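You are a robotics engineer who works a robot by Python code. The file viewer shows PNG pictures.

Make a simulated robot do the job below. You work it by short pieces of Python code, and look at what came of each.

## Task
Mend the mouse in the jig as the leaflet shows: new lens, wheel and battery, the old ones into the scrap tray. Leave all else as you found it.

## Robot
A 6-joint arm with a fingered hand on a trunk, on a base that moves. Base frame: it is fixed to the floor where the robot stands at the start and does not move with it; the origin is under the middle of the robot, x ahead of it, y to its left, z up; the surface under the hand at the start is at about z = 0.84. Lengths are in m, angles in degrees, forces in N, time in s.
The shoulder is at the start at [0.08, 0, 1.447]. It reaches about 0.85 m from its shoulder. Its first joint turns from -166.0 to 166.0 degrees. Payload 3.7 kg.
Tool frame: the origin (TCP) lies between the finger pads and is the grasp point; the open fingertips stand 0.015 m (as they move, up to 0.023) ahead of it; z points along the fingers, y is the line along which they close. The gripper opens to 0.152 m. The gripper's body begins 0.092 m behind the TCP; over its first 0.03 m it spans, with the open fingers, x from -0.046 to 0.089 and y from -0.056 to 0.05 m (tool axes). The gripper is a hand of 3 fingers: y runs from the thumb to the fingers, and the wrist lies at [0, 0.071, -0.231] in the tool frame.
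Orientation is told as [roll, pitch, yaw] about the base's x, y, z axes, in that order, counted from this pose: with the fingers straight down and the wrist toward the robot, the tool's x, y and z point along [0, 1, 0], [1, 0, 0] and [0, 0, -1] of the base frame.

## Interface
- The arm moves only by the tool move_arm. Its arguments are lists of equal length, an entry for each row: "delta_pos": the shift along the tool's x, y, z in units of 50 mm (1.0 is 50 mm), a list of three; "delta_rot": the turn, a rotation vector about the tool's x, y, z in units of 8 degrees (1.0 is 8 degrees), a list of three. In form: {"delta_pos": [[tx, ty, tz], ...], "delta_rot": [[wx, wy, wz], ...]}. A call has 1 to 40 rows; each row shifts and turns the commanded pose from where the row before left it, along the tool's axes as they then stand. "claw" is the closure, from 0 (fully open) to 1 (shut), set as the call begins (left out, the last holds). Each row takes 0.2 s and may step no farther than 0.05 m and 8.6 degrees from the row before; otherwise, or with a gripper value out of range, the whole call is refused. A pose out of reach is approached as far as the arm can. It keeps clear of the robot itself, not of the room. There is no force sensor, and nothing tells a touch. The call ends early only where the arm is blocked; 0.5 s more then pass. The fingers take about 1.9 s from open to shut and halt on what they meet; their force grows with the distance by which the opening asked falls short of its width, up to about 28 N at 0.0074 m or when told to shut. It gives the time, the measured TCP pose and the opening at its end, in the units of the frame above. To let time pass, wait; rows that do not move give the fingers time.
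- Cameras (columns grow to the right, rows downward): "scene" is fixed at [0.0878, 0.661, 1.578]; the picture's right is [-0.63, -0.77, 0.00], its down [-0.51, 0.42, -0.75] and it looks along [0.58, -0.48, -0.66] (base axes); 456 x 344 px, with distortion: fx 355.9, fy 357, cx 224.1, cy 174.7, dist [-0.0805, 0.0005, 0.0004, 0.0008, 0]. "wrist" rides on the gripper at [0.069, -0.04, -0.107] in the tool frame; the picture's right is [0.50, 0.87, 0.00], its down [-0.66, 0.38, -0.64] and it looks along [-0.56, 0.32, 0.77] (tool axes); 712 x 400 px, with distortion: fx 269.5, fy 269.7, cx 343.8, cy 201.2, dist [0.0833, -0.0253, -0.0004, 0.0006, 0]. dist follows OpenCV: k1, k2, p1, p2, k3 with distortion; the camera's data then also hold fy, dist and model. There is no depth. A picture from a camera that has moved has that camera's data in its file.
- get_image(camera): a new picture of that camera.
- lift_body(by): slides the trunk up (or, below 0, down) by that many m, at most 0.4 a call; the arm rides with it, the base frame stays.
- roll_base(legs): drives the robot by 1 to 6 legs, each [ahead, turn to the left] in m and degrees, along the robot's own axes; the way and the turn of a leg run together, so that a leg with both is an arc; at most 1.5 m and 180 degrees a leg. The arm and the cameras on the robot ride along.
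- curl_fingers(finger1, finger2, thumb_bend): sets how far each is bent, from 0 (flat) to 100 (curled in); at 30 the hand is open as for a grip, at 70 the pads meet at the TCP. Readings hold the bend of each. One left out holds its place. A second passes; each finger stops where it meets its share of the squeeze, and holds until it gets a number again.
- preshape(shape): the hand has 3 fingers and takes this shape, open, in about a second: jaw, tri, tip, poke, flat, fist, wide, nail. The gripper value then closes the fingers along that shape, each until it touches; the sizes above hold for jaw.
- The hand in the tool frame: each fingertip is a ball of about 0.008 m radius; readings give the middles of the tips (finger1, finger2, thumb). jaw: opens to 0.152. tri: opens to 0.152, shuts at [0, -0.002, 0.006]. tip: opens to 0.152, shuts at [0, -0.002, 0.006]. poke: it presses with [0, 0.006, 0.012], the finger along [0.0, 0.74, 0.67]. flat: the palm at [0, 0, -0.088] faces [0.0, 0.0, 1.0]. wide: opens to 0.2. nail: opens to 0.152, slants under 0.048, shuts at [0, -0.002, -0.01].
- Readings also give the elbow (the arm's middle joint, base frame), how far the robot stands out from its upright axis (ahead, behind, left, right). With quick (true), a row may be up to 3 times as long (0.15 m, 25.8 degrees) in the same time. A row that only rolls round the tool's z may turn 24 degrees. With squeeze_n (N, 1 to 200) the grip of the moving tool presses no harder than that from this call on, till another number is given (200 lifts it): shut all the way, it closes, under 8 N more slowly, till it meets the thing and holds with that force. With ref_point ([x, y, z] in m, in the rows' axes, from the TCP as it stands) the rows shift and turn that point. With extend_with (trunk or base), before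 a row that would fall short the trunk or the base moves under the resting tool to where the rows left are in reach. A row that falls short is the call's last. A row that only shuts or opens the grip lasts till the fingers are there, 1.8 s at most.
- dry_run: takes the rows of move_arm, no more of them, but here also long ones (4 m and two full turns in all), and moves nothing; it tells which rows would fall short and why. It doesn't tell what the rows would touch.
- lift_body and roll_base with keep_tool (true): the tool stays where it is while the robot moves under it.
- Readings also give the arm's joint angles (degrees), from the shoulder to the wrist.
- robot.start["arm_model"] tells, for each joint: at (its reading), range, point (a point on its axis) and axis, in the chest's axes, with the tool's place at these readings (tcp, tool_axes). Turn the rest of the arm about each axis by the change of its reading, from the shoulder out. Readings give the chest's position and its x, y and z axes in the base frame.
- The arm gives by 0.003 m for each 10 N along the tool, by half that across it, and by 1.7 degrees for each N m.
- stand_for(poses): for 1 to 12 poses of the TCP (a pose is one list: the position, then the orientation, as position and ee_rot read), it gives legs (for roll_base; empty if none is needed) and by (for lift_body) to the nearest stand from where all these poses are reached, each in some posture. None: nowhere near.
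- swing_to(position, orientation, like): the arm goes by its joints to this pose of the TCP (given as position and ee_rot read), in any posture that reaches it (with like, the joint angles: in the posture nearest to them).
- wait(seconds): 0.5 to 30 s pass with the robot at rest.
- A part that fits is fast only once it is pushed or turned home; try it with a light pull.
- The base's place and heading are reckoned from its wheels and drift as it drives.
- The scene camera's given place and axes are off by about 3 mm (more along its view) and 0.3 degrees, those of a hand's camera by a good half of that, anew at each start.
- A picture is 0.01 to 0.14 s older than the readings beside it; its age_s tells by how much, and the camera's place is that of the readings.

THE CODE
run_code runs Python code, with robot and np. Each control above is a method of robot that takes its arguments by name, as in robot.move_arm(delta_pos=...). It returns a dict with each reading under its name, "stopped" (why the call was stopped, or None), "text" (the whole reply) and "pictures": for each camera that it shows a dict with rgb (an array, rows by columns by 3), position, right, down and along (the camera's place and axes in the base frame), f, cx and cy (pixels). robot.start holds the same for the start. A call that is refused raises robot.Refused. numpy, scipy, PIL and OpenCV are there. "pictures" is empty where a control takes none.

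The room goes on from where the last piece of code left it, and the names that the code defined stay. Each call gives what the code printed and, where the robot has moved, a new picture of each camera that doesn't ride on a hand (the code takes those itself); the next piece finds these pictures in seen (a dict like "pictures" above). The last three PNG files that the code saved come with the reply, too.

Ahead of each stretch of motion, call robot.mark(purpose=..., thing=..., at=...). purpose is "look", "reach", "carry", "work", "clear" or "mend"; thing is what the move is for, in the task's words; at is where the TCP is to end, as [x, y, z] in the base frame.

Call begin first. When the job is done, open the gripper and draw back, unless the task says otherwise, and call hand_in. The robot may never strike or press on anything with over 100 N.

Request:
begin()

```text
The code runs in /workdir/runs/start0.
clock: 0.0
position: [0.5159, -0.1396, 0.9225]
ee_rot: [0.0, -0.1, 0.2]
grip_width: 0.1518
shape: jaw
bend: [30.0, 30.0, 30.0]
fingertips: [[0.0727, 0.042, 0.0061], [-0.0726, 0.0414, 0.0062], [0.0, -0.0841, 0.0062]]
joint angles: [15.4, 48.7, 0.0, 27.9, -10.9, -115.2, -16.6]
elbow: [0.3516, -0.0731, 1.2495]
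trunk travel left (down, up): [-0.808, 0.032]
robot x, y, heading: [0.0002, 0.0049, 0.0]
stands out: [0.645, 0.268, 0.304, 0.304]
chest position: [0.0005, 0.0004, 1.4476]
chest axes: [[1.0, 0.0, 0.0], [0.0, 1.0, 0.0], [0.0, 0.0, 1.0]]
at 0 s; pictures: scene
```

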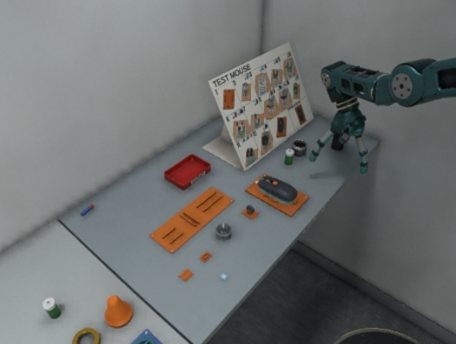

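```python
import numpy as np, cv2, json
from PIL import Image
print({k:(v if k not in('pictures',) else None) for k,v in robot.start.items()})
r=robot.get_image(camera='wrist')
print(r['text'])
w=r['pictures']['wrist']
print({k:v for k,v in w.items() if k!='rgb'})
Image.fromarray(w['rgb']).resize((1424,800),Image.LANCZOS).save('w.png')
s=robot.get_image(camera='scene')['pictures']['scene']
print({k:v for k,v in s.items() if k!='rgb'})
Image.fromarray(s['rgb']).resize((456*3,344*3),Image.LANCZOS).save('s.png')
```

```text
{'stopped': None, 'text': 'clock: 0.0\nposition: [0.5159, -0.1396, 0.9225]\nee_rot: [0.0, -0.1, 0.2]\ngrip_width: 0.1518\nshape: jaw\nbend: [30.0, 30.0, 30.0]\nfingertips: [[0.0727, 0.042, 0.0061], [-0.0726, 0.0414, 0.0062], [0.0, -0.0841, 0.0062]]\njoint angles: [15.4, 48.7, 0.0, 27.9, -10.9, -115.2, -16.6]\nelbow: [0.3516, -0.0731, 1.2495]\ntrunk travel left (down, up): [-0.808, 0.032]\nrobot x, y, heading: [0.0002, 0.0049, 0.0]\nstands out: [0.645, 0.268, 0.304, 0.304]\nchest position: [0.0005, 0.0004, 1.4476]\nchest axes: [[1.0, 0.0, 0.0], [0.0, 1.0, 0.0], [0.0, 0.0, 1.0]]', 'clock': 0.0, 'position': [0.5159, -0.1396, 0.9225], 'ee_rot': [0.0, -0.1, 0.2], 'grip_width': 0.1518, 'shape': 'jaw', 'bend': [30.0, 30.0, 30.0], 'fingertips': [[0.0727, 0.042, 0.0061], [-0.0726, 0.0414, 0.0062], [0.0, -0.0841, 0.0062]], 'joint angles': [15.4, 48.7, 0.0, 27.9, -10.9, -115.2, -16.6], 'elbow': [0.3516, -0.0731, 1.2495], 'trunk travel left (down, up)': [-0.808, 0.032], 'robot x, y, heading': [0.0002, 0.0049, 0.0], 'stands out': [0.645, 0.268, 0.304, 0.304], 'chest position': [0.0005, 0.0004, 1.4476], 'chest axes': [[1.0, 0.0, 0.0], [0.0, 1.0, 0.0], [0.0, 0.0, 1.0]], 'pictures': None, 'arm_model': {'at': [15.41, 48.68, 0.0, 27.92, -10.88, -115.17, -16.6], 'range':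 [[-164.0, 164.0], [-66.0, 124.0], [0.0, 0.0], [2.0, 147.0], [-164.0, 164.0], [-115.0, 55.0], [-172.0, 172.0]], 'point': [[0.0799, 0.0001, 0.0983], [0.0799, 0.0001, 0.0001], [0.1541, -0.0204, -0.0675], [0.3494, -0.0742, -0.199], [0.4201, -0.0937, -0.2525], [0.587, -0.1397, -0.2937], [0.542, -0.1397, -0.3473]], 'axis': [[0.0, 0.0, -1.0], [-0.2658, -0.964, 0.0], [0.0, 0.0, 0.0], [-0.2658, -0.964, 0.0], [0.9378, -0.2586, -0.2317], [-0.2188, -0.9583, 0.1837], [-0.6427, -0.0001, -0.7661]], 'slides': [False, False, False, False, False, False, False], 'tcp': [0.5163, -0.1397, -0.5243], 'tool_axes': [[-0.0001, 1.0, -0.0001], [1.0, 0.0001, 0.0001], [0.0001, -0.0001, -1.0]]}}
taken
{'position': array([ 0.4755, -0.0714,  1.0282]), 'right': array([8.661e-01, 4.999e-01, 3.000e-04]), 'down': array([ 0.3823, -0.6629,  0.6437]), 'along': array([ 0.322 , -0.5575, -0.7652]), 'f': 269.5, 'cx': 343.8, 'cy': 201.2, 'fy': 269.7, 'dist': array([ 0.0833, -0.0253, -0.0004,  0.0006,  0.    ]), 'model': 'radial', 'age_s': 0.033}
{'position': array([0.0878, 0.661 , 1.578 ]), 'right': array([-0.633 , -0.7741,  0.    ]), 'down': array([-0.5107,  0.4176, -0.7516]), 'along': array([ 0.5818, -0.4757, -0.6597]), 'f': 355.9, 'cx': 224.1, 'cy': 174.7, 'fy': 357.0, 'dist': array([-0.0805,  0.0005,  0.0004,  0.0008,  0.    ]), 'model': 'radial', 'age_s': 0.021}
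at 0 s; pictures: w.png, s.png
```

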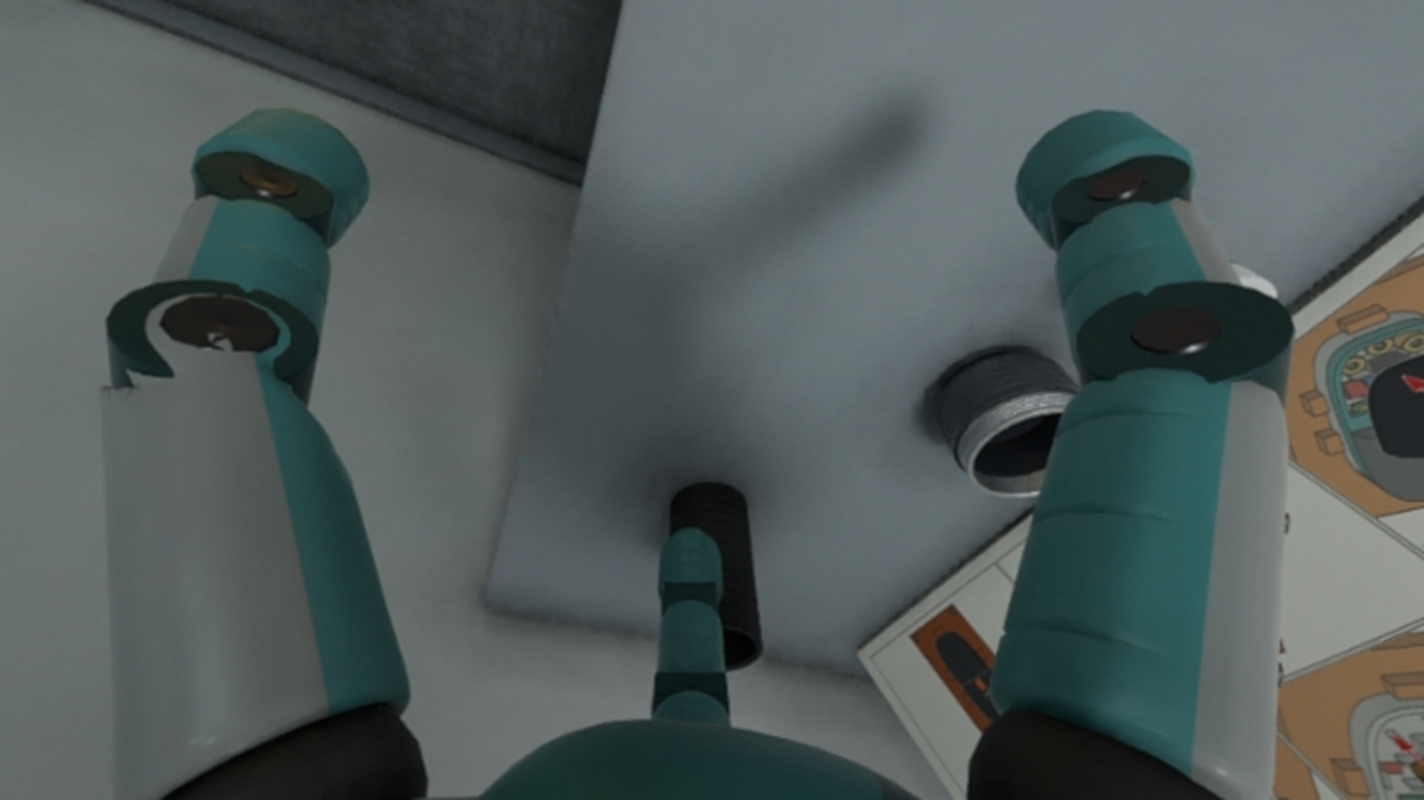

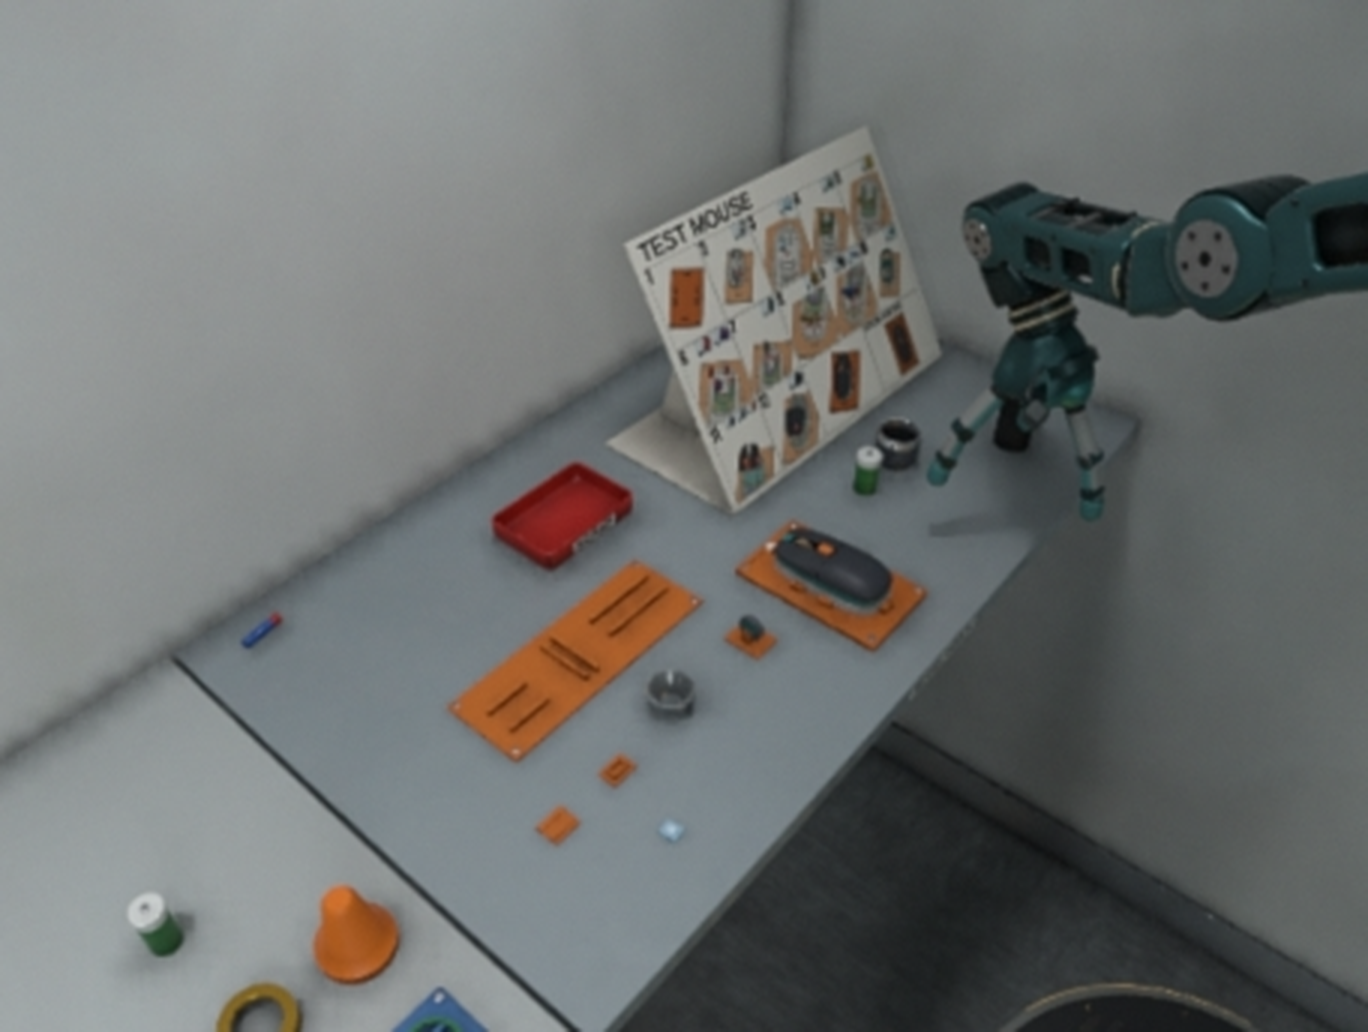

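```python
from scipy.spatial.transform import Rotation as Rot
R0=np.array([[0,1,0],[1,0,0],[0,0,-1]],float).T
def R_of(e): return Rot.from_euler('xyz',e,degrees=True).as_matrix()@R0
def e_of(R): return Rot.from_matrix(R@R0.T).as_euler('xyz',degrees=True)
def Kof(c): return np.array([[c['f'],0,c['cx']],[0,c['fy'],c['cy']],[0,0,1.]])
def Rc(c):
    M=np.array([c['right'],c['down'],c['along']],float).T
    u,_,vt=np.linalg.svd(M); return u@vt
def ray(c,uv):
    p=cv2.undistortPointsIter(np.array(uv,float).reshape(-1,1,2),Kof(c),np.array(c['dist'],float),None,None,(3,50,1e-9)).reshape(-1,2)
    d=np.c_[p,np.ones(len(p))]@Rc(c).T
    return d/np.linalg.norm(d,axis=1)[:,None]
def bp(c,uv,z):
    d=ray(c,uv); o=np.array(c['position']); return o+d*((z-o[2])/d[:,2])[:,None]
def proj(c,P):
    P=np.array(P,float).reshape(-1,3); Q=(P-c['position'])@Rc(c)
    return cv2.projectPoints(Q,np.zeros(3),np.zeros(3),Kof(c),np.array(c['dist'],float))[0].reshape(-1,2)
def tri(obs):
    A=np.zeros((3,3));b=np.zeros(3)
    for c,uv in obs:
        d=ray(c,uv)[0];M=np.eye(3)-np.outer(d,d);A+=M;b+=M@c['position']
    P=np.linalg.solve(A,b)
    return P,[np.round(proj(c,P)[0]-uv,1) for c,uv in obs]
np.set_printoptions(precision=4,suppress=True,linewidth=160)
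S0=s;W0=w
pts={'jig1':(737,571),'jig2':(793,521),'jig3':(927,593),'jig4':(873,648),'leafL':(733,512),'leafR':(942,354),'leafback':(607,442),'tray1':(550,569),'tray2':(633,510),'rest1':(448,707),'rest2':(517,758),'rest3':(703,602),'rest4':(636,562),'wheel':(751,641),'cup':(671,705),'p1':(618,770),'p2':(558,825),'lens':(671,831),'batt':(262,632),'green':(866,487),'ring':(898,458),'black':(1012,443),'tabcorner':(1140,420),'tabcorner2':(175,657),'edge':(610,1025)}
for k,v in pts.items(): print(k,bp(s,[(np.array(v)+.5)/3-.5],0.84)[0])
Image.fromarray(s['rgb'][30:180,195:325]).resize((130*8,150*8),Image.BICUBIC).save('s1.png')
Image.fromarray(s['rgb'][145:295,140:320]).resize((180*7,150*7),Image.BICUBIC).save('s2.png')
print(R_of(robot.start['ee_rot']))
```

```text
jig1 [0.6447 0.1234 0.84  ]
jig2 [0.6639 0.0271 0.84  ]
jig3 [ 0.5032 -0.0002  0.84  ]
jig4 [0.4876 0.0944 0.84  ]
leafL [0.7148 0.0664 0.84  ]
leafR [ 0.7777 -0.3514  0.84  ]
leafback [0.8988 0.0964 0.84  ]
tray1 [0.7654 0.2666 0.84  ]
tray2 [0.7847 0.1466 0.84  ]
rest1 [0.6768 0.4363 0.84  ]
rest2 [0.5924 0.4188 0.84  ]
rest3 [0.6333 0.1778 0.84  ]
rest4 [0.719  0.1935 0.84  ]
wheel [0.5662 0.1762 0.84  ]
cup [0.5545 0.282  0.84  ]
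p1 [0.5289 0.3599 0.84  ]
p2 [0.5168 0.4293 0.84  ]
lens [0.4556 0.3627 0.84  ]
batt [0.8677 0.5295 0.84  ]
green [ 0.654  -0.0744  0.84  ]
ring [ 0.6665 -0.1409  0.84  ]
black [ 0.6017 -0.2659  0.84  ]
tabcorner [ 0.5317 -0.426   0.84  ]
tabcorner2 [0.8896 0.6078 0.84  ]
edge [0.3617 0.4938 0.84  ]
[[-0.0035  1.      0.0017]
 [ 1.      0.0035  0.    ]
 [ 0.      0.0017 -1.    ]]
at 0 s; pictures: s1.png, s2.png
```

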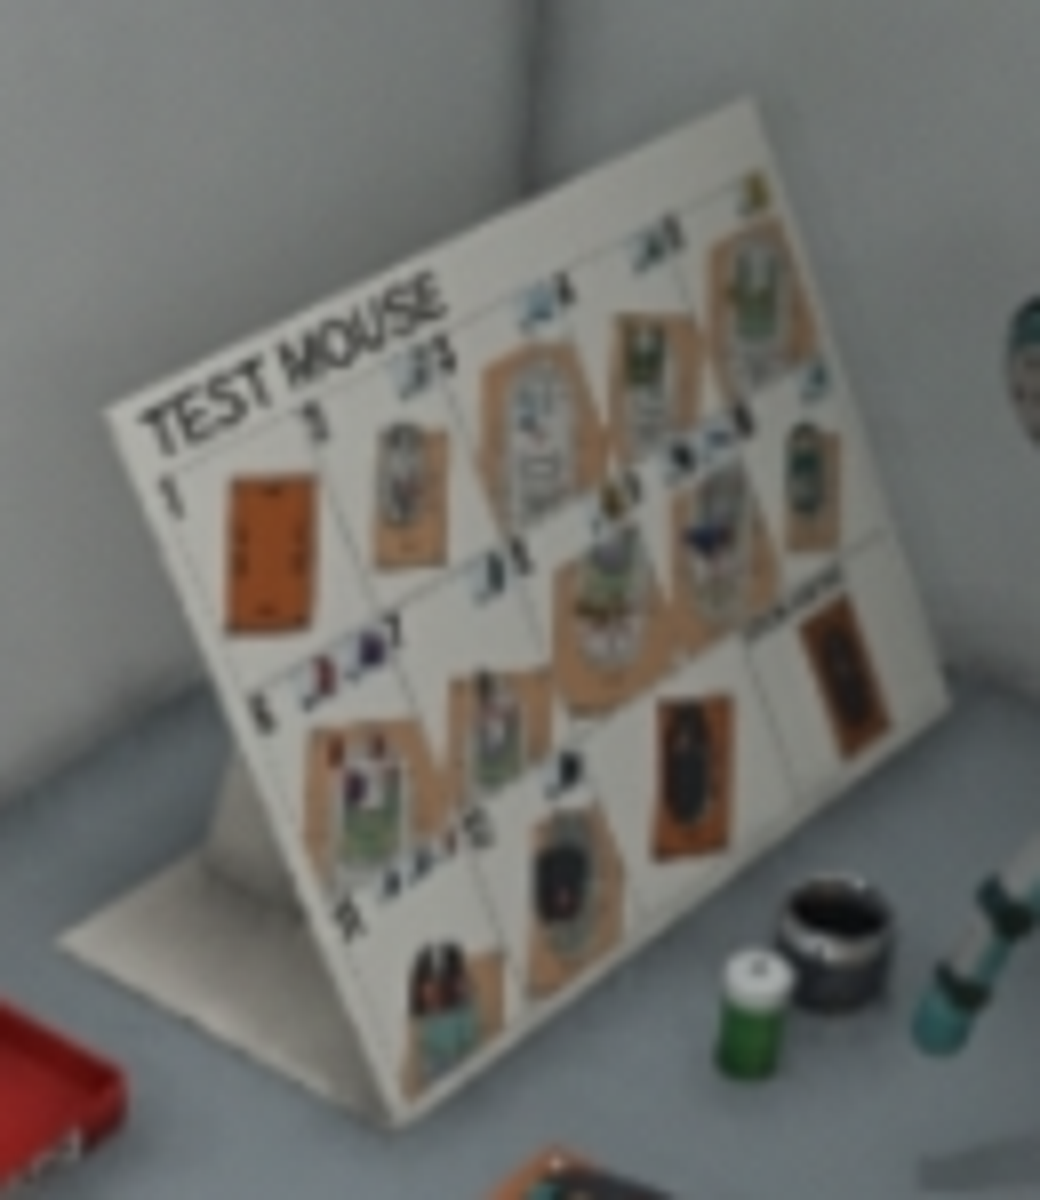

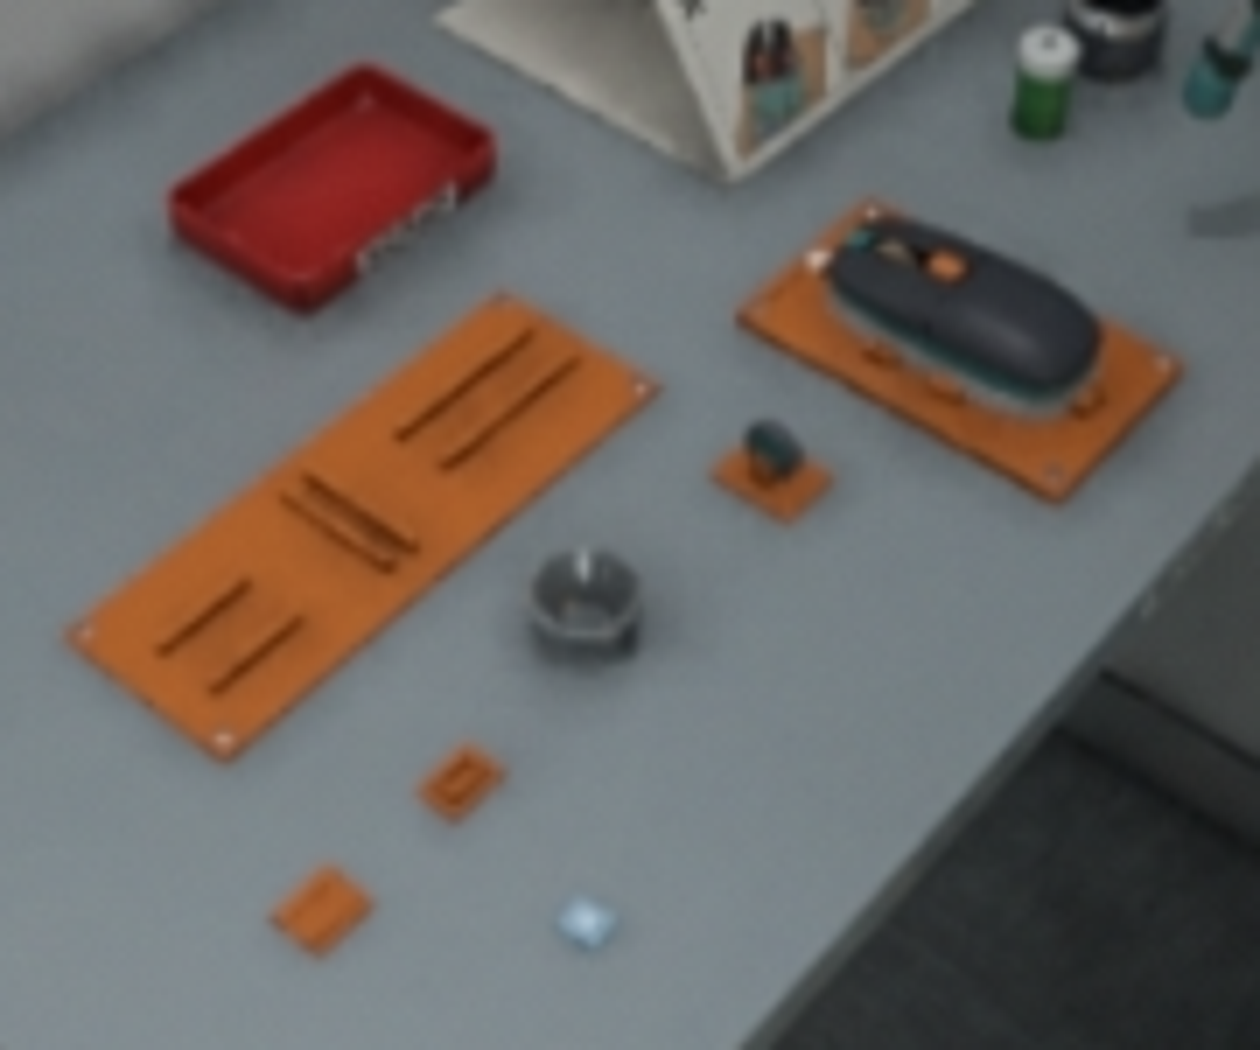

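```python
from scipy.optimize import least_squares
AM=robot.start['arm_model']
def fk(q,chest=np.array([0.0005,0.0004,1.4476])):
    R=np.eye(3);t=np.zeros(3);pts=[]
    for i in range(7):
        ax=np.array(AM['axis'][i]);p=np.array(AM['point'][i])
        pts.append(R@p+t+chest)
        if np.linalg.norm(ax)<.5: continue
        Ri=Rot.from_rotvec(ax/np.linalg.norm(ax)*np.radians(q[i]-AM['at'][i])).as_matrix()
        t=R@(p-Ri@p)+t;R=R@Ri
    return R@np.array(AM['tcp'])+t+chest,R@np.array(AM['tool_axes']).T,np.array(pts)
lo=np.array([r[0] for r in AM['range']]);hi=np.array([r[1] for r in AM['range']])
idx=[0,1,3,4,5,6]
def ik(p,R,q0,chest=np.array([0.0005,0.0004,1.4476])):
    def f(x):
        q=np.zeros(7);q[idx]=x;pp,RR,_=fk(q,chest)
        return np.r_[(pp-p)*1000,Rot.from_matrix(RR@R.T).as_rotvec()*200]
    x0=np.clip(np.array(q0,float)[idx],lo[idx]+1e-3,hi[idx]-1e-3)
    r=least_squares(f,x0,bounds=(lo[idx],hi[idx]))
    q=np.zeros(7);q[idx]=r.x;return q,np.linalg.norm(r.fun)
BL=np.array([0.7148,0.0664,0.84]);BR=np.array([0.7777,-0.3514,0.84])
lu=(BR-BL)/np.linalg.norm(BR-BL);lb=np.array([-lu[1],lu[0],0])
def f(x):
    v=x[0]*lb+x[1]*np.array([0,0,1.])
    return (proj(s,[BL+v,BR+v])-(np.array([(624,243),(867,126)])+.5)/3+.5).ravel()
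r=least_squares(f,[.1,.28]);print(r.x,r.fun,np.hypot(*r.x),np.degrees(np.arctan2(*r.x)))
lv=r.x[0]*lb+r.x[1]*np.array([0,0,1.]);LH=np.linalg.norm(lv);lv/=LH;ln=np.cross(lu,lv);print(lu,lv,ln)
q0=np.array(robot.start['joint angles'])
for yaw in range(-180,181,30):
    print(yaw,*[ (np.round(a),round(b,1)) for a,b in [ik(np.array([0.575,0.06,0.88]),R_of([0,0,yaw]),q0)]])
Rw=R_of(robot.start['ee_rot']);CAMR=Rw.T@Rc(w);CAMP=Rw.T@(w['position']-np.array(robot.start['position']));print(CAMR,CAMP)
```

```text
[0.1513 0.2591] [-0.1122  0.0157  0.1127 -0.0014] 0.3000267638624231 30.27478401482542
[ 0.1489 -0.9889  0.    ] [0.4985 0.0751 0.8636] [-0.854  -0.1286  0.5041]
-180 (array([  -8.,   23.,    0.,   66.,   -7.,  -50., -170.]), np.float64(0.0))
-150 (array([ -3.,  24.,   0.,  64.,  21., -54., 146.]), np.float64(0.0))
-120 (array([  0.,  30.,   0.,  54.,  37., -67., 110.]), np.float64(0.0))
-90 (array([  1.,  41.,   0.,  33.,  41., -79.,  79.]), np.float64(0.0))
-60 (array([  0.,  51.,   0.,  13.,  34., -85.,  51.]), np.float64(14.1))
-30 (array([ -3.,  52.,   0.,  13.,  20., -94.,  29.]), np.float64(28.6))
0 (array([ -6.,  53.,   0.,  13.,   4., -98.,   5.]), np.float64(35.3))
30 (array([-10.,  52.,   0.,  13., -13., -97., -18.]), np.float64(32.8))
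60 (array([-13.,  52.,   0.,  13., -28., -90., -41.]), np.float64(21.6))
90 (array([-15.,  51.,   0.,  13., -39., -78., -62.]), np.float64(3.7))
120 (array([-15.,  34.,   0.,  47., -40., -73., -96.]), np.float64(0.0))
150 (array([ -12.,   27.,    0.,   61.,  -30.,  -59., -128.]), np.float64(0.0))
180 (array([  -8.,   23.,    0.,   66.,   -7.,  -50., -170.]), np.float64(0.0))
[[ 0.4968 -0.6642 -0.5586]
 [ 0.8678  0.3811  0.3187]
 [ 0.0012 -0.6431  0.7658]] [ 0.0683 -0.04   -0.1058]
at 0 s; pictures: none, as the robot has not moved
```

```python
from scipy.spatial.transform import Slerp
class St: pass
G=St();G.p=np.array(robot.start['position']);G.R=R_of(robot.start['ee_rot']);G.last=robot.start
G.p=np.array([0.5163,-0.1397,0.9233]);G.R=R_of([0,0,0])
def dense(way,p0,Rr,vs,rs):
    # way: list of (p,R[,vmax]); rows evenly spread per segment
    out=[]
    for wp in way:
        p1,R1=np.array(wp[0],float),wp[1]
        v=wp[2] if len(wp)>2 else vs
        if R1 is None:R1=Rr
        rv=Rot.from_matrix(Rr.T@R1).as_rotvec()
        n=max(1,int(np.ceil(max(np.linalg.norm(p1-p0)/v,np.degrees(np.linalg.norm(rv))/rs)-1e-6)))
        for k in range(1,n+1): out.append((p0+(p1-p0)*k/n,Rr@Rot.from_rotvec(rv*k/n).as_matrix()))
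        p0,Rr=p1,R1
    return out
def torows(ps,p0,Rr):
    dp=[];dr=[]
    for p,R in ps:
        dp.append((Rr.T@(p-p0)/0.05).tolist());dr.append((np.degrees(Rot.from_matrix(Rr.T@R).as_rotvec())/8).tolist());p0,Rr=p,R
    return dp,dr
def show(r):
    print('t',r['clock'],'pos',r['position'],'rot',r['ee_rot'],'w',r['grip_width'],'q',r['joint angles'],'chest',r['chest position'][2],'stopped',r['stopped'])
    print('  err mm',np.round((np.array(r['position'])-G.p)*1000,1),'deg',np.round(np.degrees(Rot.from_matrix(R_of(r['ee_rot'])@G.R.T).as_rotvec()),2),'tips',r['fingertips'],'bend',r['bend'])
def run(ps,hold=0,**kw):
    ps=list(ps)+[ps[-1] if ps else (G.p,G.R)]*hold
    dp,dr=torows(ps,G.p,G.R)
    r=robot.move_arm(delta_pos=dp,delta_rot=dr,**kw)
    G.p,G.R=ps[-1][0].copy(),ps[-1][1].copy();G.last=r;show(r)
    if r['stopped']: print(r['text'])
    return r
def go(way,v=0.04,rs=7.5,hold=0,**kw): return run(dense(way,G.p,G.R,v,rs),hold,**kw)
def dry(way,v=0.04,rs=7.5):
    dp,dr=torows(dense(way,G.p,G.R,v,rs),G.p,G.R);r=robot.dry_run(delta_pos=dp,delta_rot=dr);print(len(dp),r['text'])
PICS={}
def snap(name,cam='wrist'):
    r=robot.get_image(camera=cam);c=r['pictures'][cam];c=dict(c);c['tp']=np.array(G.last['position']);c['tR']=R_of(G.last['ee_rot']);c['tips']=np.array(G.last['fingertips']);PICS[name]=c;return c
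def save(c,fn,sc=2,box=None,rot=False,gain=1.0):
    a=c['rgb'] if isinstance(c,dict) else c
    if box:a=a[box[1]:box[3],box[0]:box[2]]
    a=np.clip(a.astype(float)*gain,0,255).astype(np.uint8)
    im=Image.fromarray(a).resize((int(a.shape[1]*sc),int(a.shape[0]*sc)),Image.BICUBIC)
    if rot:im=im.rotate(180)
    im.save(fn)
def rect(c,O,U,V,W,H,res):
    xs=(np.arange(int(round(W/res)))+.5)*res;ys=(np.arange(int(round(H/res)))+.5)*res
    X,Y=np.meshgrid(xs,ys);P=O+X[...,None]*U+Y[...,None]*V
    Q=(P-c['position'])@Rc(c);x=Q[...,0]/Q[...,2];y=Q[...,1]/Q[...,2];r2=x*x+y*y;k1,k2,p1,p2,k3=c['dist']
    d=1+k1*r2+k2*r2*r2
    u=c['f']*(x*d+2*p1*x*y+p2*(r2+2*x*x))+c['cx'];v=c['fy']*(y*d+p1*(r2+2*y*y)+2*p2*x*y)+c['cy']
    bad=(Q[...,2]<=0)|(r2>3.0);u[bad]=-10
    return cv2.remap(c['rgb'],u.astype(np.float32),v.astype(np.float32),cv2.INTER_CUBIC)
def campose(pos,along,down):
    a=np.array(along,float);a/=np.linalg.norm(a);d=np.array(down,float);d-=a*(a@d);d/=np.linalg.norm(d)
    R=np.array([np.cross(d,a),d,a]).T@CAMR.T
    return np.array(pos)-R@CAMP,R
def leafview(u,v,dist): return campose(BL+lu*u+lv*v+ln*dist,-ln,lv)
V1=leafview(0.31,0.17,0.235);V2=leafview(0.11,0.17,0.235)
print(V1[0],e_of(V1[1]),V2[0],e_of(V2[1]))
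mid=(np.array([0.58,-0.16,1.0]),Slerp([0,1],Rot.from_matrix([G.R,V1[1]]))(0.4).as_matrix())
dry([mid,V1,V2])
q=q0
for p,R in dense([mid,V1,V2],G.p,G.R,.04,7.5):
    q,e=ik(p,R,q);T=p+np.array(robot.start['fingertips'])@R.T
    print(np.round(q),round(e,1),'tipz',T[:,2].round(3),'dleaf',((T-BL)@ln).round(3))
```

```text
[ 0.7538 -0.2403  1.0324] [-17.2324  -9.6994  70.2563] [ 0.7241 -0.0426  1.0324] [-17.2324  -9.6994  70.2563]
15 would fall short: row 1, 3, 5, 6, 7, 8, 9, 10, 11, 12, 13, 14, 15 (row 1: joint 5 at its end (1 is at the shoulder); short by 0.009 m and 2.0 degrees; the last pose is in reach with the trunk moved by -0.05 m; with extend_with the robot looks for a place from which the rows are in reach)
fingertips at the last pose, as now bent (base frame): [[0.675, 0.024, 1.012], [0.804, -0.03, 1.055], [0.698, -0.12, 1.012]]
[  15.   50.    0.   29.  -15. -115.  -23.] 3.1 tipz [0.936 0.939 0.934] dleaf [0.193 0.199 0.303]
[  14.   51.    0.   32.  -19. -115.  -30.] 5.0 tipz [0.955 0.961 0.95 ] dleaf [0.197 0.19  0.298]
[  13.   51.    0.   37.  -23. -115.  -37.] 5.5 tipz [0.974 0.983 0.967] dleaf [0.202 0.181 0.292]
[  13.   50.    0.   43.  -27. -115.  -45.] 3.8 tipz [0.992 1.005 0.984] dleaf [0.206 0.173 0.285]
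[  13.   55.    0.   35.  -29. -106.  -49.] 0.0 tipz [0.996 1.014 0.988] dleaf [0.193 0.15  0.26 ]
[ 14.  65.   0.  13. -30. -91. -49.] 2.7 tipz [1.    1.022 0.992] dleaf [0.18  0.127 0.234]
[ 14.  65.   0.  13. -32. -84. -53.] 12.6 tipz [1.003 1.03  0.997] dleaf [0.167 0.105 0.208]
[ 15.  66.   0.  13. -33. -77. -58.] 23.3 tipz [1.007 1.039 1.002] dleaf [0.154 0.084 0.181]
[ 16.  66.   0.  13. -34. -69. -62.] 35.1 tipz [1.01  1.047 1.007] dleaf [0.14  0.064 0.153]
[ 17.  66.   0.  13. -35. -61. -66.] 48.3 tipz [1.013 1.055 1.012] dleaf [0.126 0.045 0.125]
[ 14.  66.   0.  13. -35. -65. -65.] 36.8 tipz [1.013 1.055 1.012] dleaf [0.126 0.045 0.125]
[ 10.  66.   0.  13. -35. -68. -63.] 27.0 tipz [1.013 1.055 1.012] dleaf [0.126 0.045 0.125]
[  7.  66.   0.  13. -35. -72. -60.] 19.0 tipz [1.013 1.055 1.012] dleaf [0.126 0.045 0.125]
[  3.  66.   0.  13. -35. -75. -58.] 12.7 tipz [1.013 1.055 1.012] dleaf [0.126 0.045 0.125]
[ -1.  66.   0.  13. -35. -78. -55.] 8.3 tipz [1.013 1.055 1.012] dleaf [0.126 0.045 0.125]
at 0 s; pictures: scene
```

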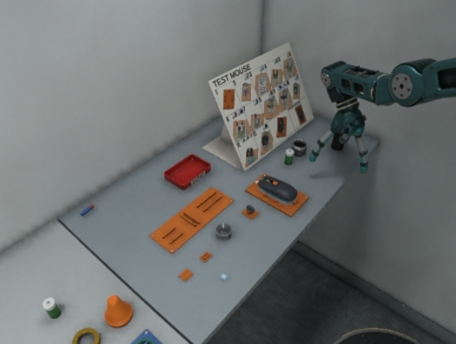

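```python
def ikbest(p,R,chest):
    best=None
    for qs in [q0,[0,30,0,60,-35,-70,-80],[0,30,0,60,35,-70,80],[0,20,0,70,0,-50,160],[0,20,0,70,0,-50,-160]]:
        q,e=ik(np.array(p,float),R,qs,chest)
        if best is None or e<best[1]-.05:best=(q,e)
    return best
tests={'V1':V1,'V2':V2,'m100':([.575,.06,.87],R_of([0,0,99.5])),'m100hi':([.575,.06,.98],R_of([0,0,99.5])),'m10':([.575,.06,.87],R_of([0,0,9.5])),'m10hi':([.575,.06,.95],R_of([0,0,9.5])),'m-80':([.575,.06,.87],R_of([0,0,-80.5])),'m190':([.6,.06,.87],R_of([0,0,189.5])),'rest10':([.65,.37,.86],R_of([0,0,9.5])),'rest190':([.65,.37,.86],R_of([0,0,189.5])),'rest100':([.66,.30,.86],R_of([0,0,99.5])),'tray':([.81,.21,.89],R_of([0,0,130])),'lens':([.455,.363,.85],R_of([0,0,100])),'batt':([.868,.53,.85],R_of([0,0,200]))}
for dz in [0,-.08,-.14,-.2]:
    print('dz',dz)
    for k,(p,R) in tests.items():
        q,e=ikbest(p,R,np.array([0.0005,0.0004,1.4476+dz]));print('  ',k,np.round(q),round(e,1))
```

```text
dz 0
   V1 [ 17.  66.   0.  13. -35. -61. -66.] 48.3
   V2 [ -1.  66.   0.  13. -35. -78. -55.] 8.3
   m100 [-15.  49.   0.  13. -42. -73. -68.] 1.0
   m100hi [ -15.   38.    0.   63.  -41. -101.  -92.] 0.0
   m10 [ -7.  52.   0.  13.  -2. -97.  -2.] 39.0
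   m10hi [  -7.   59.    0.   13.   -2. -109.   -2.] 13.6
   m-80 [  1.  50.   0.  13.  41. -75.  64.] 4.6
   m190 [ -5.  29.   0.  54.   6. -43. 172.] 5.3
   rest10 [-31.  55.   0.  13.  14. -77.  17.] 149.3
   rest190 [ -35.   51.    0.   13.  -44.  -20. -119.] 84.3
   rest100 [-32.  53.   0.  13. -38. -66. -51.] 111.7
   tray [-19.  55.   0.  13. -52. -40. -77.] 148.1
   lens [-50.  50.   0.  13. -30. -82. -41.] 44.7
   batt [-34.  55.   0.  13. 106.   7.  85.] 297.9
dz -0.08
   V1 [ 17.  74.   0.  13. -33. -70. -72.] 33.9
   V2 [ -1.  66.   0.  31. -34. -94. -65.] 0.0
   m100 [-15.  38.   0.  56. -40. -96. -88.] 0.0
   m100hi [ -15.   40.    0.   75.  -44. -112. -103.] 0.0
   m10 [  -7.   59.    0.   13.   -2. -109.   -2.] 13.6
   m10hi [  -7.   71.    0.    2.   -2. -114.   -2.] 3.5
   m-80 [  1.  39.   0.  53.  40. -98.  83.] 0.0
   m190 [ -5.  28.   0.  74.   6. -62. 172.] 10.4
   rest10 [-31.  61.   0.  13.  14. -87.  19.] 123.8
   rest190 [ -35.   58.    0.   13.  -32.  -29. -132.] 51.1
   rest100 [-32.  60.   0.  13. -36. -75. -56.] 84.2
   tray [-20.  62.   0.  13. -47. -46. -84.] 120.1
   lens [-50.  57.   0.  13. -30. -94. -46.] 16.8
   batt [ -34.   60.    0.   13.  -51.   -8. -118.] 264.6
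dz -0.14
   V1 [ 17.  79.   0.  13. -32. -75. -75.] 28.3
   V2 [  -1.   69.    0.   39.  -35. -103.  -71.] 0.0
   m100 [ -15.   38.    0.   68.  -42. -106.  -97.] 0.0
   m100hi [ -15.   44.    0.   79.  -47. -115. -111.] 17.9
   m10 [  -7.   68.    0.    4.   -2. -112.   -2.] 0.0
   m10hi [  -7.   75.    0.    2.   -2. -115.   -3.] 34.5
   m-80 [   1.   40.    0.   65.   42. -108.   92.] 0.0
   m190 [ -5.  29.   0.  84.   6. -74. 172.] 13.9
   rest10 [-31.  66.   0.  13.  14. -94.  20.] 109.4
   rest190 [ -35.   63.    0.   13.  -27.  -36. -138.] 32.5
   rest100 [-33.  65.   0.  13. -36. -82. -60.] 68.7
   tray [-20.  67.   0.  13. -44. -52. -89.] 104.4
   lens [ -50.   62.    0.   13.  -30. -102.  -49.] 0.5
   batt [ -34.   64.    0.   13.  -40.  -10. -130.] 243.7
dz -0.2
   V1 [ 17.  85.   0.  13. -32. -80. -78.] 26.8
   V2 [  -1.   74.    0.   41.  -36. -108.  -75.] 0.0
   m100 [ -15.   41.    0.   76.  -44. -114. -104.] 0.0
   m100hi [ -16.   48.    0.   82.  -52. -115. -118.] 42.1
   m10 [  -7.   74.    0.    2.   -2. -115.   -3.] 22.0
   m10hi [  -7.   79.    0.    2.   -2. -115.   -3.] 70.6
   m-80 [   1.   42.    0.   73.   45. -115.  100.] 4.5
   m190 [ -5.  33.   0.  91.   5. -84. 172.] 17.4
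   rest10 [ -31.   71.    0.   13.   14. -101.   22.] 98.8
   rest190 [ -35.   69.    0.   13.  -23.  -44. -143.] 19.1
   rest100 [-33.  70.   0.  13. -36. -88. -63.] 57.2
   tray [-20.  72.   0.  13. -42. -57. -94.] 93.0
   lens [ -50.   62.    0.   27.  -33. -115.  -58.] 9.7
   batt [ -34.   67.    0.   13.  -31.  -13. -139.] 226.5
at 0 s; pictures: none, as the robot has not moved
```

```python
CH=np.array([0.0005,0.0004,1.4476])
def leafview2(u,v,dist,roll,du=0,dv=0):
    T=BL+lu*u+lv*v; pos=T+ln*dist+lu*du+lv*dv; a=T-pos;a/=np.linalg.norm(a)
    return campose(pos,a,Rot.from_rotvec(a*np.radians(roll)).apply(lv))
for u,du in [(0.30,-0.03),(0.30,-0.06),(0.11,0)]:
  for roll in [-30,0,30]:
    for dv in [0,0.04,0.08]:
        p,R=leafview2(u,0.16,0.23,roll,du,dv);q,e=ikbest(p,R,CH);T=p+np.array(robot.start['fingertips'])@R.T
        print(u,du,roll,dv,p,e_of(R).round(),np.round(q),round(e,1),((T-BL)@ln).min().round(3))
```

```text
0.3 -0.03 -30 0 [ 0.7493 -0.2217  1.0225] [-27.  18.  79.] [  8.  60.   0.  13. -68. -60. -52.] 29.7 0.038
0.3 -0.03 -30 0.04 [ 0.7554 -0.2203  1.0393] [-17.  20.  81.] [  8.  63.   0.  13. -65. -63. -62.] 46.1 0.033
0.3 -0.03 -30 0.08 [ 0.7597 -0.2188  1.0595] [-8. 22. 84.] [  7.  66.   0.  13. -64. -67. -71.] 61.8 0.033
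0.3 -0.03 0 0 [ 0.7489 -0.2179  1.0217] [-19.  -7.  64.] [ 14.  65.   0.  13. -39. -66. -57.] 43.8 0.041
0.3 -0.03 0 0.04 [ 0.7549 -0.2166  1.0386] [-11.  -2.  63.] [ 13.  67.   0.  13. -40. -71. -61.] 66.3 0.035
0.3 -0.03 0 0.08 [ 0.7592 -0.2151  1.0589] [-3.  3. 62.] [ 12.  70.   0.  13. -41. -77. -65.] 87.0 0.034
0.3 -0.03 30 0 [ 0.7494 -0.2142  1.0227] [ -3. -28.  44.] [ 20.  66.   0.  13. -14. -72. -56.] 61.9 0.045
0.3 -0.03 30 0.04 [ 0.7557 -0.2129  1.0395] [  3. -20.  41.] [ 19.  69.   0.  13. -16. -79. -55.] 84.0 0.04
0.3 -0.03 30 0.08 [ 0.7601 -0.2114  1.0595] [  9. -13.  38.] [ 18.  71.   0.  13. -18. -85. -55.] 104.8 0.04
0.3 -0.06 -30 0 [ 0.7442 -0.2084  1.0243] [-29.  21.  72.] [  5.  60.   0.  13. -70. -67. -47.] 35.9 0.039
0.3 -0.06 -30 0.04 [ 0.7507 -0.2067  1.0414] [-19.  24.  74.] [  5.  63.   0.  13. -67. -70. -57.] 51.7 0.034
0.3 -0.06 -30 0.08 [ 0.7555 -0.2044  1.0617] [-9. 25. 77.] [  5.  66.   0.  13. -66. -73. -66.] 67.0 0.035
0.3 -0.06 0 0 [ 0.7442 -0.2047  1.0233] [-21.  -4.  58.] [ 11.  65.   0.  13. -42. -71. -49.] 41.3 0.046
0.3 -0.06 0 0.04 [ 0.7507 -0.203   1.0405] [-13.   1.  57.] [ 10.  67.   0.  13. -42. -76. -54.] 63.9 0.04
0.3 -0.06 0 0.08 [ 0.7553 -0.2007  1.0609] [-5.  5. 56.] [ 10.  70.   0.  13. -42. -81. -58.] 84.9 0.039
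0.3 -0.06 30 0 [ 0.7452 -0.2011  1.0241] [ -7. -26.  39.] [ 18.  66.   0.  13. -16. -74. -48.] 49.9 0.052
0.3 -0.06 30 0.04 [ 0.7518 -0.1993  1.0412] [ -0. -19.  36.] [ 17.  69.   0.  13. -17. -81. -48.] 72.9 0.047
0.3 -0.06 30 0.08 [ 0.7566 -0.1971  1.0614] [  6. -12.  33.] [ 16.  71.   0.  13. -18. -88. -47.] 94.4 0.048
0.11 0 -30 0 [ 0.7242 -0.0464  1.0217] [-26.  14.  85.] [ -8.  61.   0.  13. -63. -73. -51.] 1.0 0.04
0.11 0 -30 0.04 [ 0.7303 -0.0455  1.0384] [-16.  17.  88.] [ -8.  64.   0.  13. -60. -76. -61.] 18.7 0.035
0.11 0 -30 0.08 [ 0.7345 -0.0449  1.0585] [-7. 18. 91.] [ -8.  66.   0.  13. -58. -79. -71.] 35.6 0.035
0.11 0 0 0 [ 0.7234 -0.0427  1.0212] [-17. -10.  70.] [ -1.  65.   0.  13. -35. -77. -54.] 10.3 0.04
0.11 0 0 0.04 [ 0.7293 -0.0418  1.038 ] [-9. -5. 69.] [ -1.  68.   0.  13. -35. -82. -59.] 34.8 0.033
0.11 0 0 0.08 [ 0.7335 -0.0411  1.0582] [-0. -0. 69.] [ -2.  70.   0.  13. -36. -87. -63.] 57.3 0.033
0.11 0 30 0 [ 0.7235 -0.039   1.0225] [ -0. -30.  49.] [  7.  66.   0.  13.  -9. -81. -53.] 23.5 0.04
0.11 0 30 0.04 [ 0.7297 -0.0381  1.0391] [  7. -22.  46.] [  6.  69.   0.  13. -11. -88. -52.] 47.8 0.035
0.11 0 30 0.08 [ 0.7341 -0.0374  1.0591] [ 13. -15.  44.] [  5.  71.   0.  13. -13. -94. -52.] 70.4 0.035
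at 0 s; pictures: none, as the robot has not moved
```

```python
for u,du in [(0.29,-0.02),(0.11,0)]:
  for roll in [-45,-60,-75,-90]:
    for dv,dist in [(0,0.24),(-0.03,0.24),(0,0.26)]:
        p,R=leafview2(u,0.15,dist,roll,du,dv);q,e=ikbest(p,R,CH);T=p+np.array(robot.start['fingertips'])@R.T
        print(u,du,roll,dv,dist,p,e_of(R).round(),np.round(q),round(e,1),((T-BL)@ln).min().round(3),T[:,2].min().round(3))
for z in [0.0,0.2,0.3,0.4]: print(z,bp(s,(np.array([(1010,1025),(1130,985),(1250,1028)])+.5)/3-.5,z))
print(bp(s,(np.array([(890,742),(1100,865),(1360,1005)])+.5)/3-.5,0))
```

```text
0.29 -0.02 -45 0 0.24 [ 0.7362 -0.2192  1.0194] [-29.  30.  88.] [  6.  56.   0.  13. -84. -58. -48.] 12.4 0.047 0.963
0.29 -0.02 -45 -0.03 0.24 [ 0.7291 -0.2202  1.0078] [-37.  29.  84.] [  7.  53.   0.  13. -88. -58. -38.] 5.5 0.053 0.945
0.29 -0.02 -45 0 0.26 [ 0.719  -0.2209  1.0294] [-29.  29.  88.] [  6.  51.   0.  27. -79. -61. -59.] 0.0 0.067 0.973
0.29 -0.02 -60 0 0.24 [ 0.737  -0.2204  1.0207] [-30.  43.  95.] [   5.   52.    0.   13. -101.  -57.  -42.] 11.2 0.046 0.962
0.29 -0.02 -60 -0.03 0.24 [ 0.7297 -0.2214  1.0091] [-39.  42.  89.] [   6.   49.    0.   13. -106.  -59.  -30.] 10.2 0.051 0.943
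0.29 -0.02 -60 0 0.26 [ 0.7198 -0.2221  1.0307] [-30.  42.  95.] [  5.  45.   0.  30. -96. -57. -53.] 0.0 0.067 0.972
0.29 -0.02 -75 0 0.24 [ 0.7379 -0.2212  1.0222] [-27.  55. 104.] [   6.   48.    0.   13. -120.  -57.  -35.] 13.7 0.046 0.966
0.29 -0.02 -75 -0.03 0.24 [ 0.7305 -0.2223  1.0107] [-40.  56.  94.] [   7.   46.    0.   13. -124.  -60.  -24.] 18.5 0.049 0.947
0.29 -0.02 -75 0 0.26 [ 0.7208 -0.2229  1.0322] [-27.  55. 105.] [   6.   43.    0.   25. -117.  -57.  -41.] 0.0 0.066 0.976
0.29 -0.02 -90 0 0.24 [ 0.7388 -0.2215  1.0238] [-19.  68. 120.] [   8.   45.    0.   13. -139.  -58.  -28.] 19.4 0.046 0.974
0.29 -0.02 -90 -0.03 0.24 [ 0.7312 -0.2226  1.0125] [-37.  70. 102.] [   9.   42.    0.   13. -141.  -62.  -20.] 29.3 0.047 0.956
0.29 -0.02 -90 0 0.26 [ 0.7217 -0.2233  1.0339] [-19.  68. 120.] [   8.   44.    0.   13. -139.  -62.  -28.] 4.1 0.066 0.984
0.11 0 -45 0 0.24 [ 0.7114 -0.05    1.019 ] [-29.  27.  92.] [-11.  46.   0.  36. -74. -75. -60.] 0.0 0.05 0.964
0.11 0 -45 -0.03 0.24 [ 0.7044 -0.0511  1.0074] [-37.  26.  88.] [-11.  39.   0.  44. -76. -73. -54.] 0.0 0.056 0.946
0.11 0 -45 0 0.26 [ 0.6943 -0.0526  1.0291] [-29.  27.  92.] [-11.  40.   0.  51. -72. -77. -68.] 0.0 0.07 0.974
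0.11 0 -60 0 0.24 [ 0.7123 -0.0512  1.0202] [-30.  40.  99.] [-13.  42.   0.  36. -88. -71. -57.] 0.0 0.05 0.962
0.11 0 -60 -0.03 0.24 [ 0.7051 -0.0523  1.0087] [-39.  40.  93.] [-13.  38.   0.  37. -92. -71. -47.] 0.0 0.054 0.943
0.11 0 -60 0 0.26 [ 0.6952 -0.0538  1.0303] [-30.  40.  99.] [-13.  36.   0.  51. -86. -71. -66.] 0.0 0.07 0.972
0.11 0 -75 0 0.24 [ 0.7133 -0.0521  1.0217] [-28.  53. 108.] [ -13.   39.    0.   32. -105.  -68.  -50.] 0.0 0.05 0.964
0.11 0 -75 -0.03 0.24 [ 0.7059 -0.0532  1.0102] [-40.  54.  98.] [ -13.   42.    0.   18. -111.  -74.  -33.] 0.0 0.053 0.946
0.11 0 -75 0 0.26 [ 0.6962 -0.0546  1.0317] [-28.  53. 108.] [ -13.   32.    0.   48. -101.  -66.  -60.] 0.0 0.07 0.974
0.11 0 -90 0 0.24 [ 0.7143 -0.0524  1.0233] [-21.  66. 122.] [ -12.   40.    0.   20. -124.  -70.  -39.] 0.0 0.05 0.972
0.11 0 -90 -0.03 0.24 [ 0.7067 -0.0535  1.012 ] [-38.  67. 106.] [ -12.   40.    0.   13. -128.  -76.  -28.] 9.4 0.051 0.954
0.11 0 -90 0 0.26 [ 0.6972 -0.055   1.0334] [-21.  66. 122.] [ -12.   29.    0.   44. -119.  -63.  -52.] 0.0 0.07 0.982
0.0 [[ 0.2927 -0.1531  0.    ]
 [ 0.2098 -0.3441  0.    ]
 [ 0.0479 -0.4247  0.    ]]
0.2 [[ 0.2667 -0.0499  0.2   ]
 [ 0.1943 -0.2167  0.2   ]
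 [ 0.053  -0.2871  0.2   ]]
0.3 [[ 0.2537  0.0017  0.3   ]
 [ 0.1866 -0.153   0.3   ]
 [ 0.0555 -0.2183  0.3   ]]
0.4 [[ 0.2407  0.0532  0.4   ]
 [ 0.1789 -0.0893  0.4   ]
 [ 0.058  -0.1495  0.4   ]]
[[ 0.7644 -0.4042  0.    ]
 [ 0.364  -0.4855  0.    ]
 [-0.0514 -0.5882  0.    ]]
at 0 s; pictures: none, as the robot has not moved
```

```python
V1=leafview2(0.29,0.15,0.25,-45,-0.02,-0.005);V2=leafview2(0.11,0.15,0.225,-45,0,0)
qa,e=ik(*V1,[6,51,0,27,-79,-61,-59]);print(qa,e)
def jpath(qa,qb,pend,Rend,n,ch=None,lift=0):
    ch=np.array(G.last['chest position']) if ch is None else ch
    pa,Ra,_=fk(qa,ch);pb,Rb,_=fk(qb,ch);out=[]
    for k in range(1,n+1):
        t=k/n;p,R,_=fk(qa+(qb-qa)*t,ch)
        p=p+(G.p-pa)*(1-t)+(pend-pb)*t+np.array([0,0,lift*np.sin(np.pi*t)])
        u_,_,vt=np.linalg.svd(R);out.append((p,u_@vt))
    out[-1]=(np.array(pend),Rend);return out
P1=jpath(q0,qa,*V1,14,lift=0.015)
for p,R in P1:
    T=p+np.array(robot.start['fingertips'])@R.T;print(p,T[:,2].round(3),((T-BL)@ln).round(3),T[1,:2])
dry(P1+[V2],v=.05,rs=8.5)
```

```text
[  6.1367  56.0996   0.      13.4894 -84.0194 -59.2625 -47.4696] 3.2444371899037927
[ 0.5275 -0.1562  0.9256] [0.915 0.926 0.917] [0.186 0.201 0.3  ] [ 0.5746 -0.2255]
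[ 0.5396 -0.1721  0.9299] [0.915 0.937 0.92 ] [0.182 0.192 0.293] [ 0.5924 -0.2368]
[ 0.5527 -0.1869  0.9358] [0.916 0.948 0.925] [0.179 0.183 0.285] [ 0.6109 -0.2459]
[ 0.5665 -0.2004  0.943 ] [0.918 0.96  0.933] [0.177 0.174 0.278] [ 0.6299 -0.2524]
[ 0.5812 -0.2123  0.9513] [0.921 0.973 0.942] [0.174 0.164 0.27 ] [ 0.6493 -0.2561]
[ 0.5966 -0.2222  0.9602] [0.925 0.985 0.954] [0.171 0.154 0.26 ] [ 0.6688 -0.257 ]
[ 0.6126 -0.23    0.9694] [0.929 0.996 0.966] [0.168 0.143 0.25 ] [ 0.6881 -0.2548]
[ 0.6291 -0.2356  0.9787] [0.934 1.006 0.98 ] [0.164 0.131 0.239] [ 0.7069 -0.2498]
[ 0.6458 -0.2388  0.9877] [0.939 1.015 0.994] [0.161 0.119 0.226] [ 0.725  -0.2421]
[ 0.6626 -0.2396  0.9962] [0.943 1.022 1.008] [0.157 0.107 0.212] [ 0.742  -0.2317]
[ 0.6792 -0.2381  1.004 ] [0.949 1.027 1.022] [0.152 0.094 0.197] [ 0.7576 -0.2191]
[ 0.6956 -0.2342  1.011 ] [0.954 1.03  1.035] [0.148 0.082 0.181] [ 0.7717 -0.2046]
[ 0.7114 -0.2282  1.0171] [0.959 1.031 1.048] [0.143 0.07  0.164] [ 0.7839 -0.1885]
[ 0.7265 -0.2202  1.0223] [0.965 1.029 1.059] [0.138 0.058 0.147] [ 0.7946 -0.1719]
18 would fall short: row 14 (row 14: the arm is stretched; short by 0.014 m and 5.0 degrees; the last pose is in reach with the trunk moved by -0.15 m; with extend_with the robot looks for a place from which the rows are in reach)
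fingertips at the last pose, as now bent (base frame): [[0.662, -0.031, 0.956], [0.789, 0.005, 1.018], [0.73, -0.125, 1.045]]
at 0 s; pictures: scene
```

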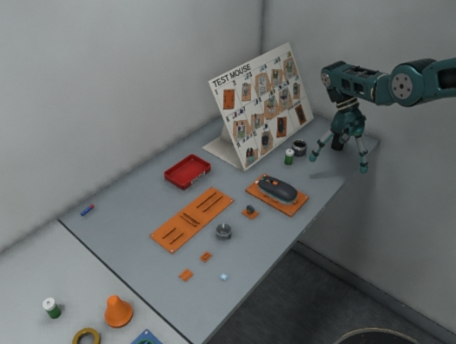

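```python
print(bp(w,[(354,252)],0.84))
for z in [0.89,0.9,0.91,0.92,0.93]: print(z,bp(w,[(364,323)],z))
V1=leafview2(0.285,0.15,0.26,-45,-0.025,-0.005)
qa,e=ik(*V1,[6,51,0,27,-79,-61,-59]);print(qa,e)
P1=jpath(q0,qa,*V1,14,lift=0.035)
for p,R in P1:
    T=p+np.array(robot.start['fingertips'])@R.T;print(p,T[:,2].round(3),((T-BL)@ln).round(3),T[1,:2])
dry(P1+[V2],v=.05,rs=8.5)
```

```text
[[ 0.6001 -0.2651  0.84  ]]
0.89 [[ 0.6359 -0.3067  0.89  ]]
0.9 [[ 0.6243 -0.2897  0.9   ]]
0.91 [[ 0.6127 -0.2727  0.91  ]]
0.92 [[ 0.6011 -0.2556  0.92  ]]
0.93 [[ 0.5895 -0.2386  0.93  ]]
[  5.0709  49.566    0.      28.5136 -79.504  -62.9321 -56.8471] 1.2890857097340702e-13
[ 0.5286 -0.1534  0.9299] [0.921 0.93  0.921] [0.188 0.201 0.3  ] [ 0.5762 -0.2223]
[ 0.5415 -0.1665  0.938 ] [0.925 0.944 0.927] [0.186 0.193 0.294] [ 0.5952 -0.2306]
[ 0.555  -0.1788  0.9472] [0.93  0.959 0.935] [0.184 0.185 0.287] [ 0.6144 -0.2368]
[ 0.569  -0.1899  0.957 ] [0.935 0.973 0.945] [0.183 0.176 0.28 ] [ 0.6336 -0.2408]
[ 0.5835 -0.1998  0.967 ] [0.94  0.987 0.956] [0.181 0.167 0.272] [ 0.6528 -0.2424]
[ 0.5983 -0.2082  0.9768] [0.945 1.    0.968] [0.179 0.157 0.263] [ 0.6715 -0.2416]
[ 0.6134 -0.215   0.9861] [0.949 1.012 0.981] [0.177 0.147 0.253] [ 0.6896 -0.2385]
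[ 0.6286 -0.2201  0.9947] [0.953 1.021 0.994] [0.174 0.137 0.242] [ 0.707  -0.2331]
[ 0.6438 -0.2234  1.0023] [0.956 1.029 1.006] [0.171 0.125 0.231] [ 0.7233 -0.2256]
[ 0.659  -0.2249  1.009 ] [0.959 1.034 1.019] [0.167 0.114 0.218] [ 0.7385 -0.2163]
[ 0.6739 -0.2246  1.0147] [0.961 1.037 1.031] [0.162 0.102 0.204] [ 0.7524 -0.2054]
[ 0.6885 -0.2226  1.0195] [0.963 1.038 1.043] [0.158 0.09  0.189] [ 0.7648 -0.1932]
[ 0.7028 -0.219   1.0237] [0.966 1.037 1.054] [0.153 0.079 0.174] [ 0.7758 -0.18  ]
[ 0.7165 -0.2137  1.0274] [0.97  1.034 1.065] [0.148 0.068 0.159] [ 0.7853 -0.1663]
18 every row is in reach
fingertips at the last pose, as now bent (base frame): [[0.662, -0.032, 0.956], [0.789, 0.005, 1.018], [0.73, -0.125, 1.045]]
at 0 s; pictures: scene
```

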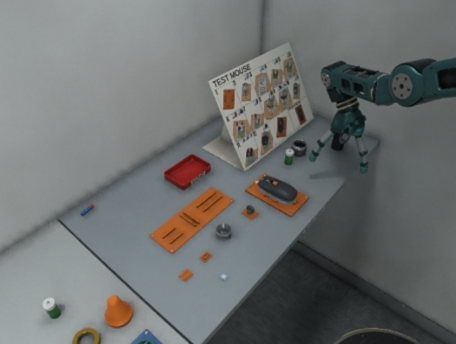

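```python
robot.mark(purpose='look',thing='leaflet',at=V1[0].tolist())
run(P1)
c=snap('L1');save(c,'a.png',2)
Image.fromarray(rect(c,BL+lv*0.3,lu,-lv,0.4226,0.3,0.00028)).save('b.png')
```

```text
t 3.3 pos [0.7168, -0.2138, 1.028] rot [-30.5, 29.9, 86.6] w 0.1518 q [5.0, 49.2, 0.0, 29.5, -79.1, -62.9, -57.6] chest 1.4476 stopped None
  err mm [ 0.3 -0.1  0.6] deg [-0.05 -0.01  0.17] tips [[0.0727, 0.042, 0.0061], [-0.0726, 0.0414, 0.0062], [0.0, -0.0841, 0.0062]] bend [30.0, 30.0, 30.0]
at 3 s; pictures: scene, a.png, b.png
```

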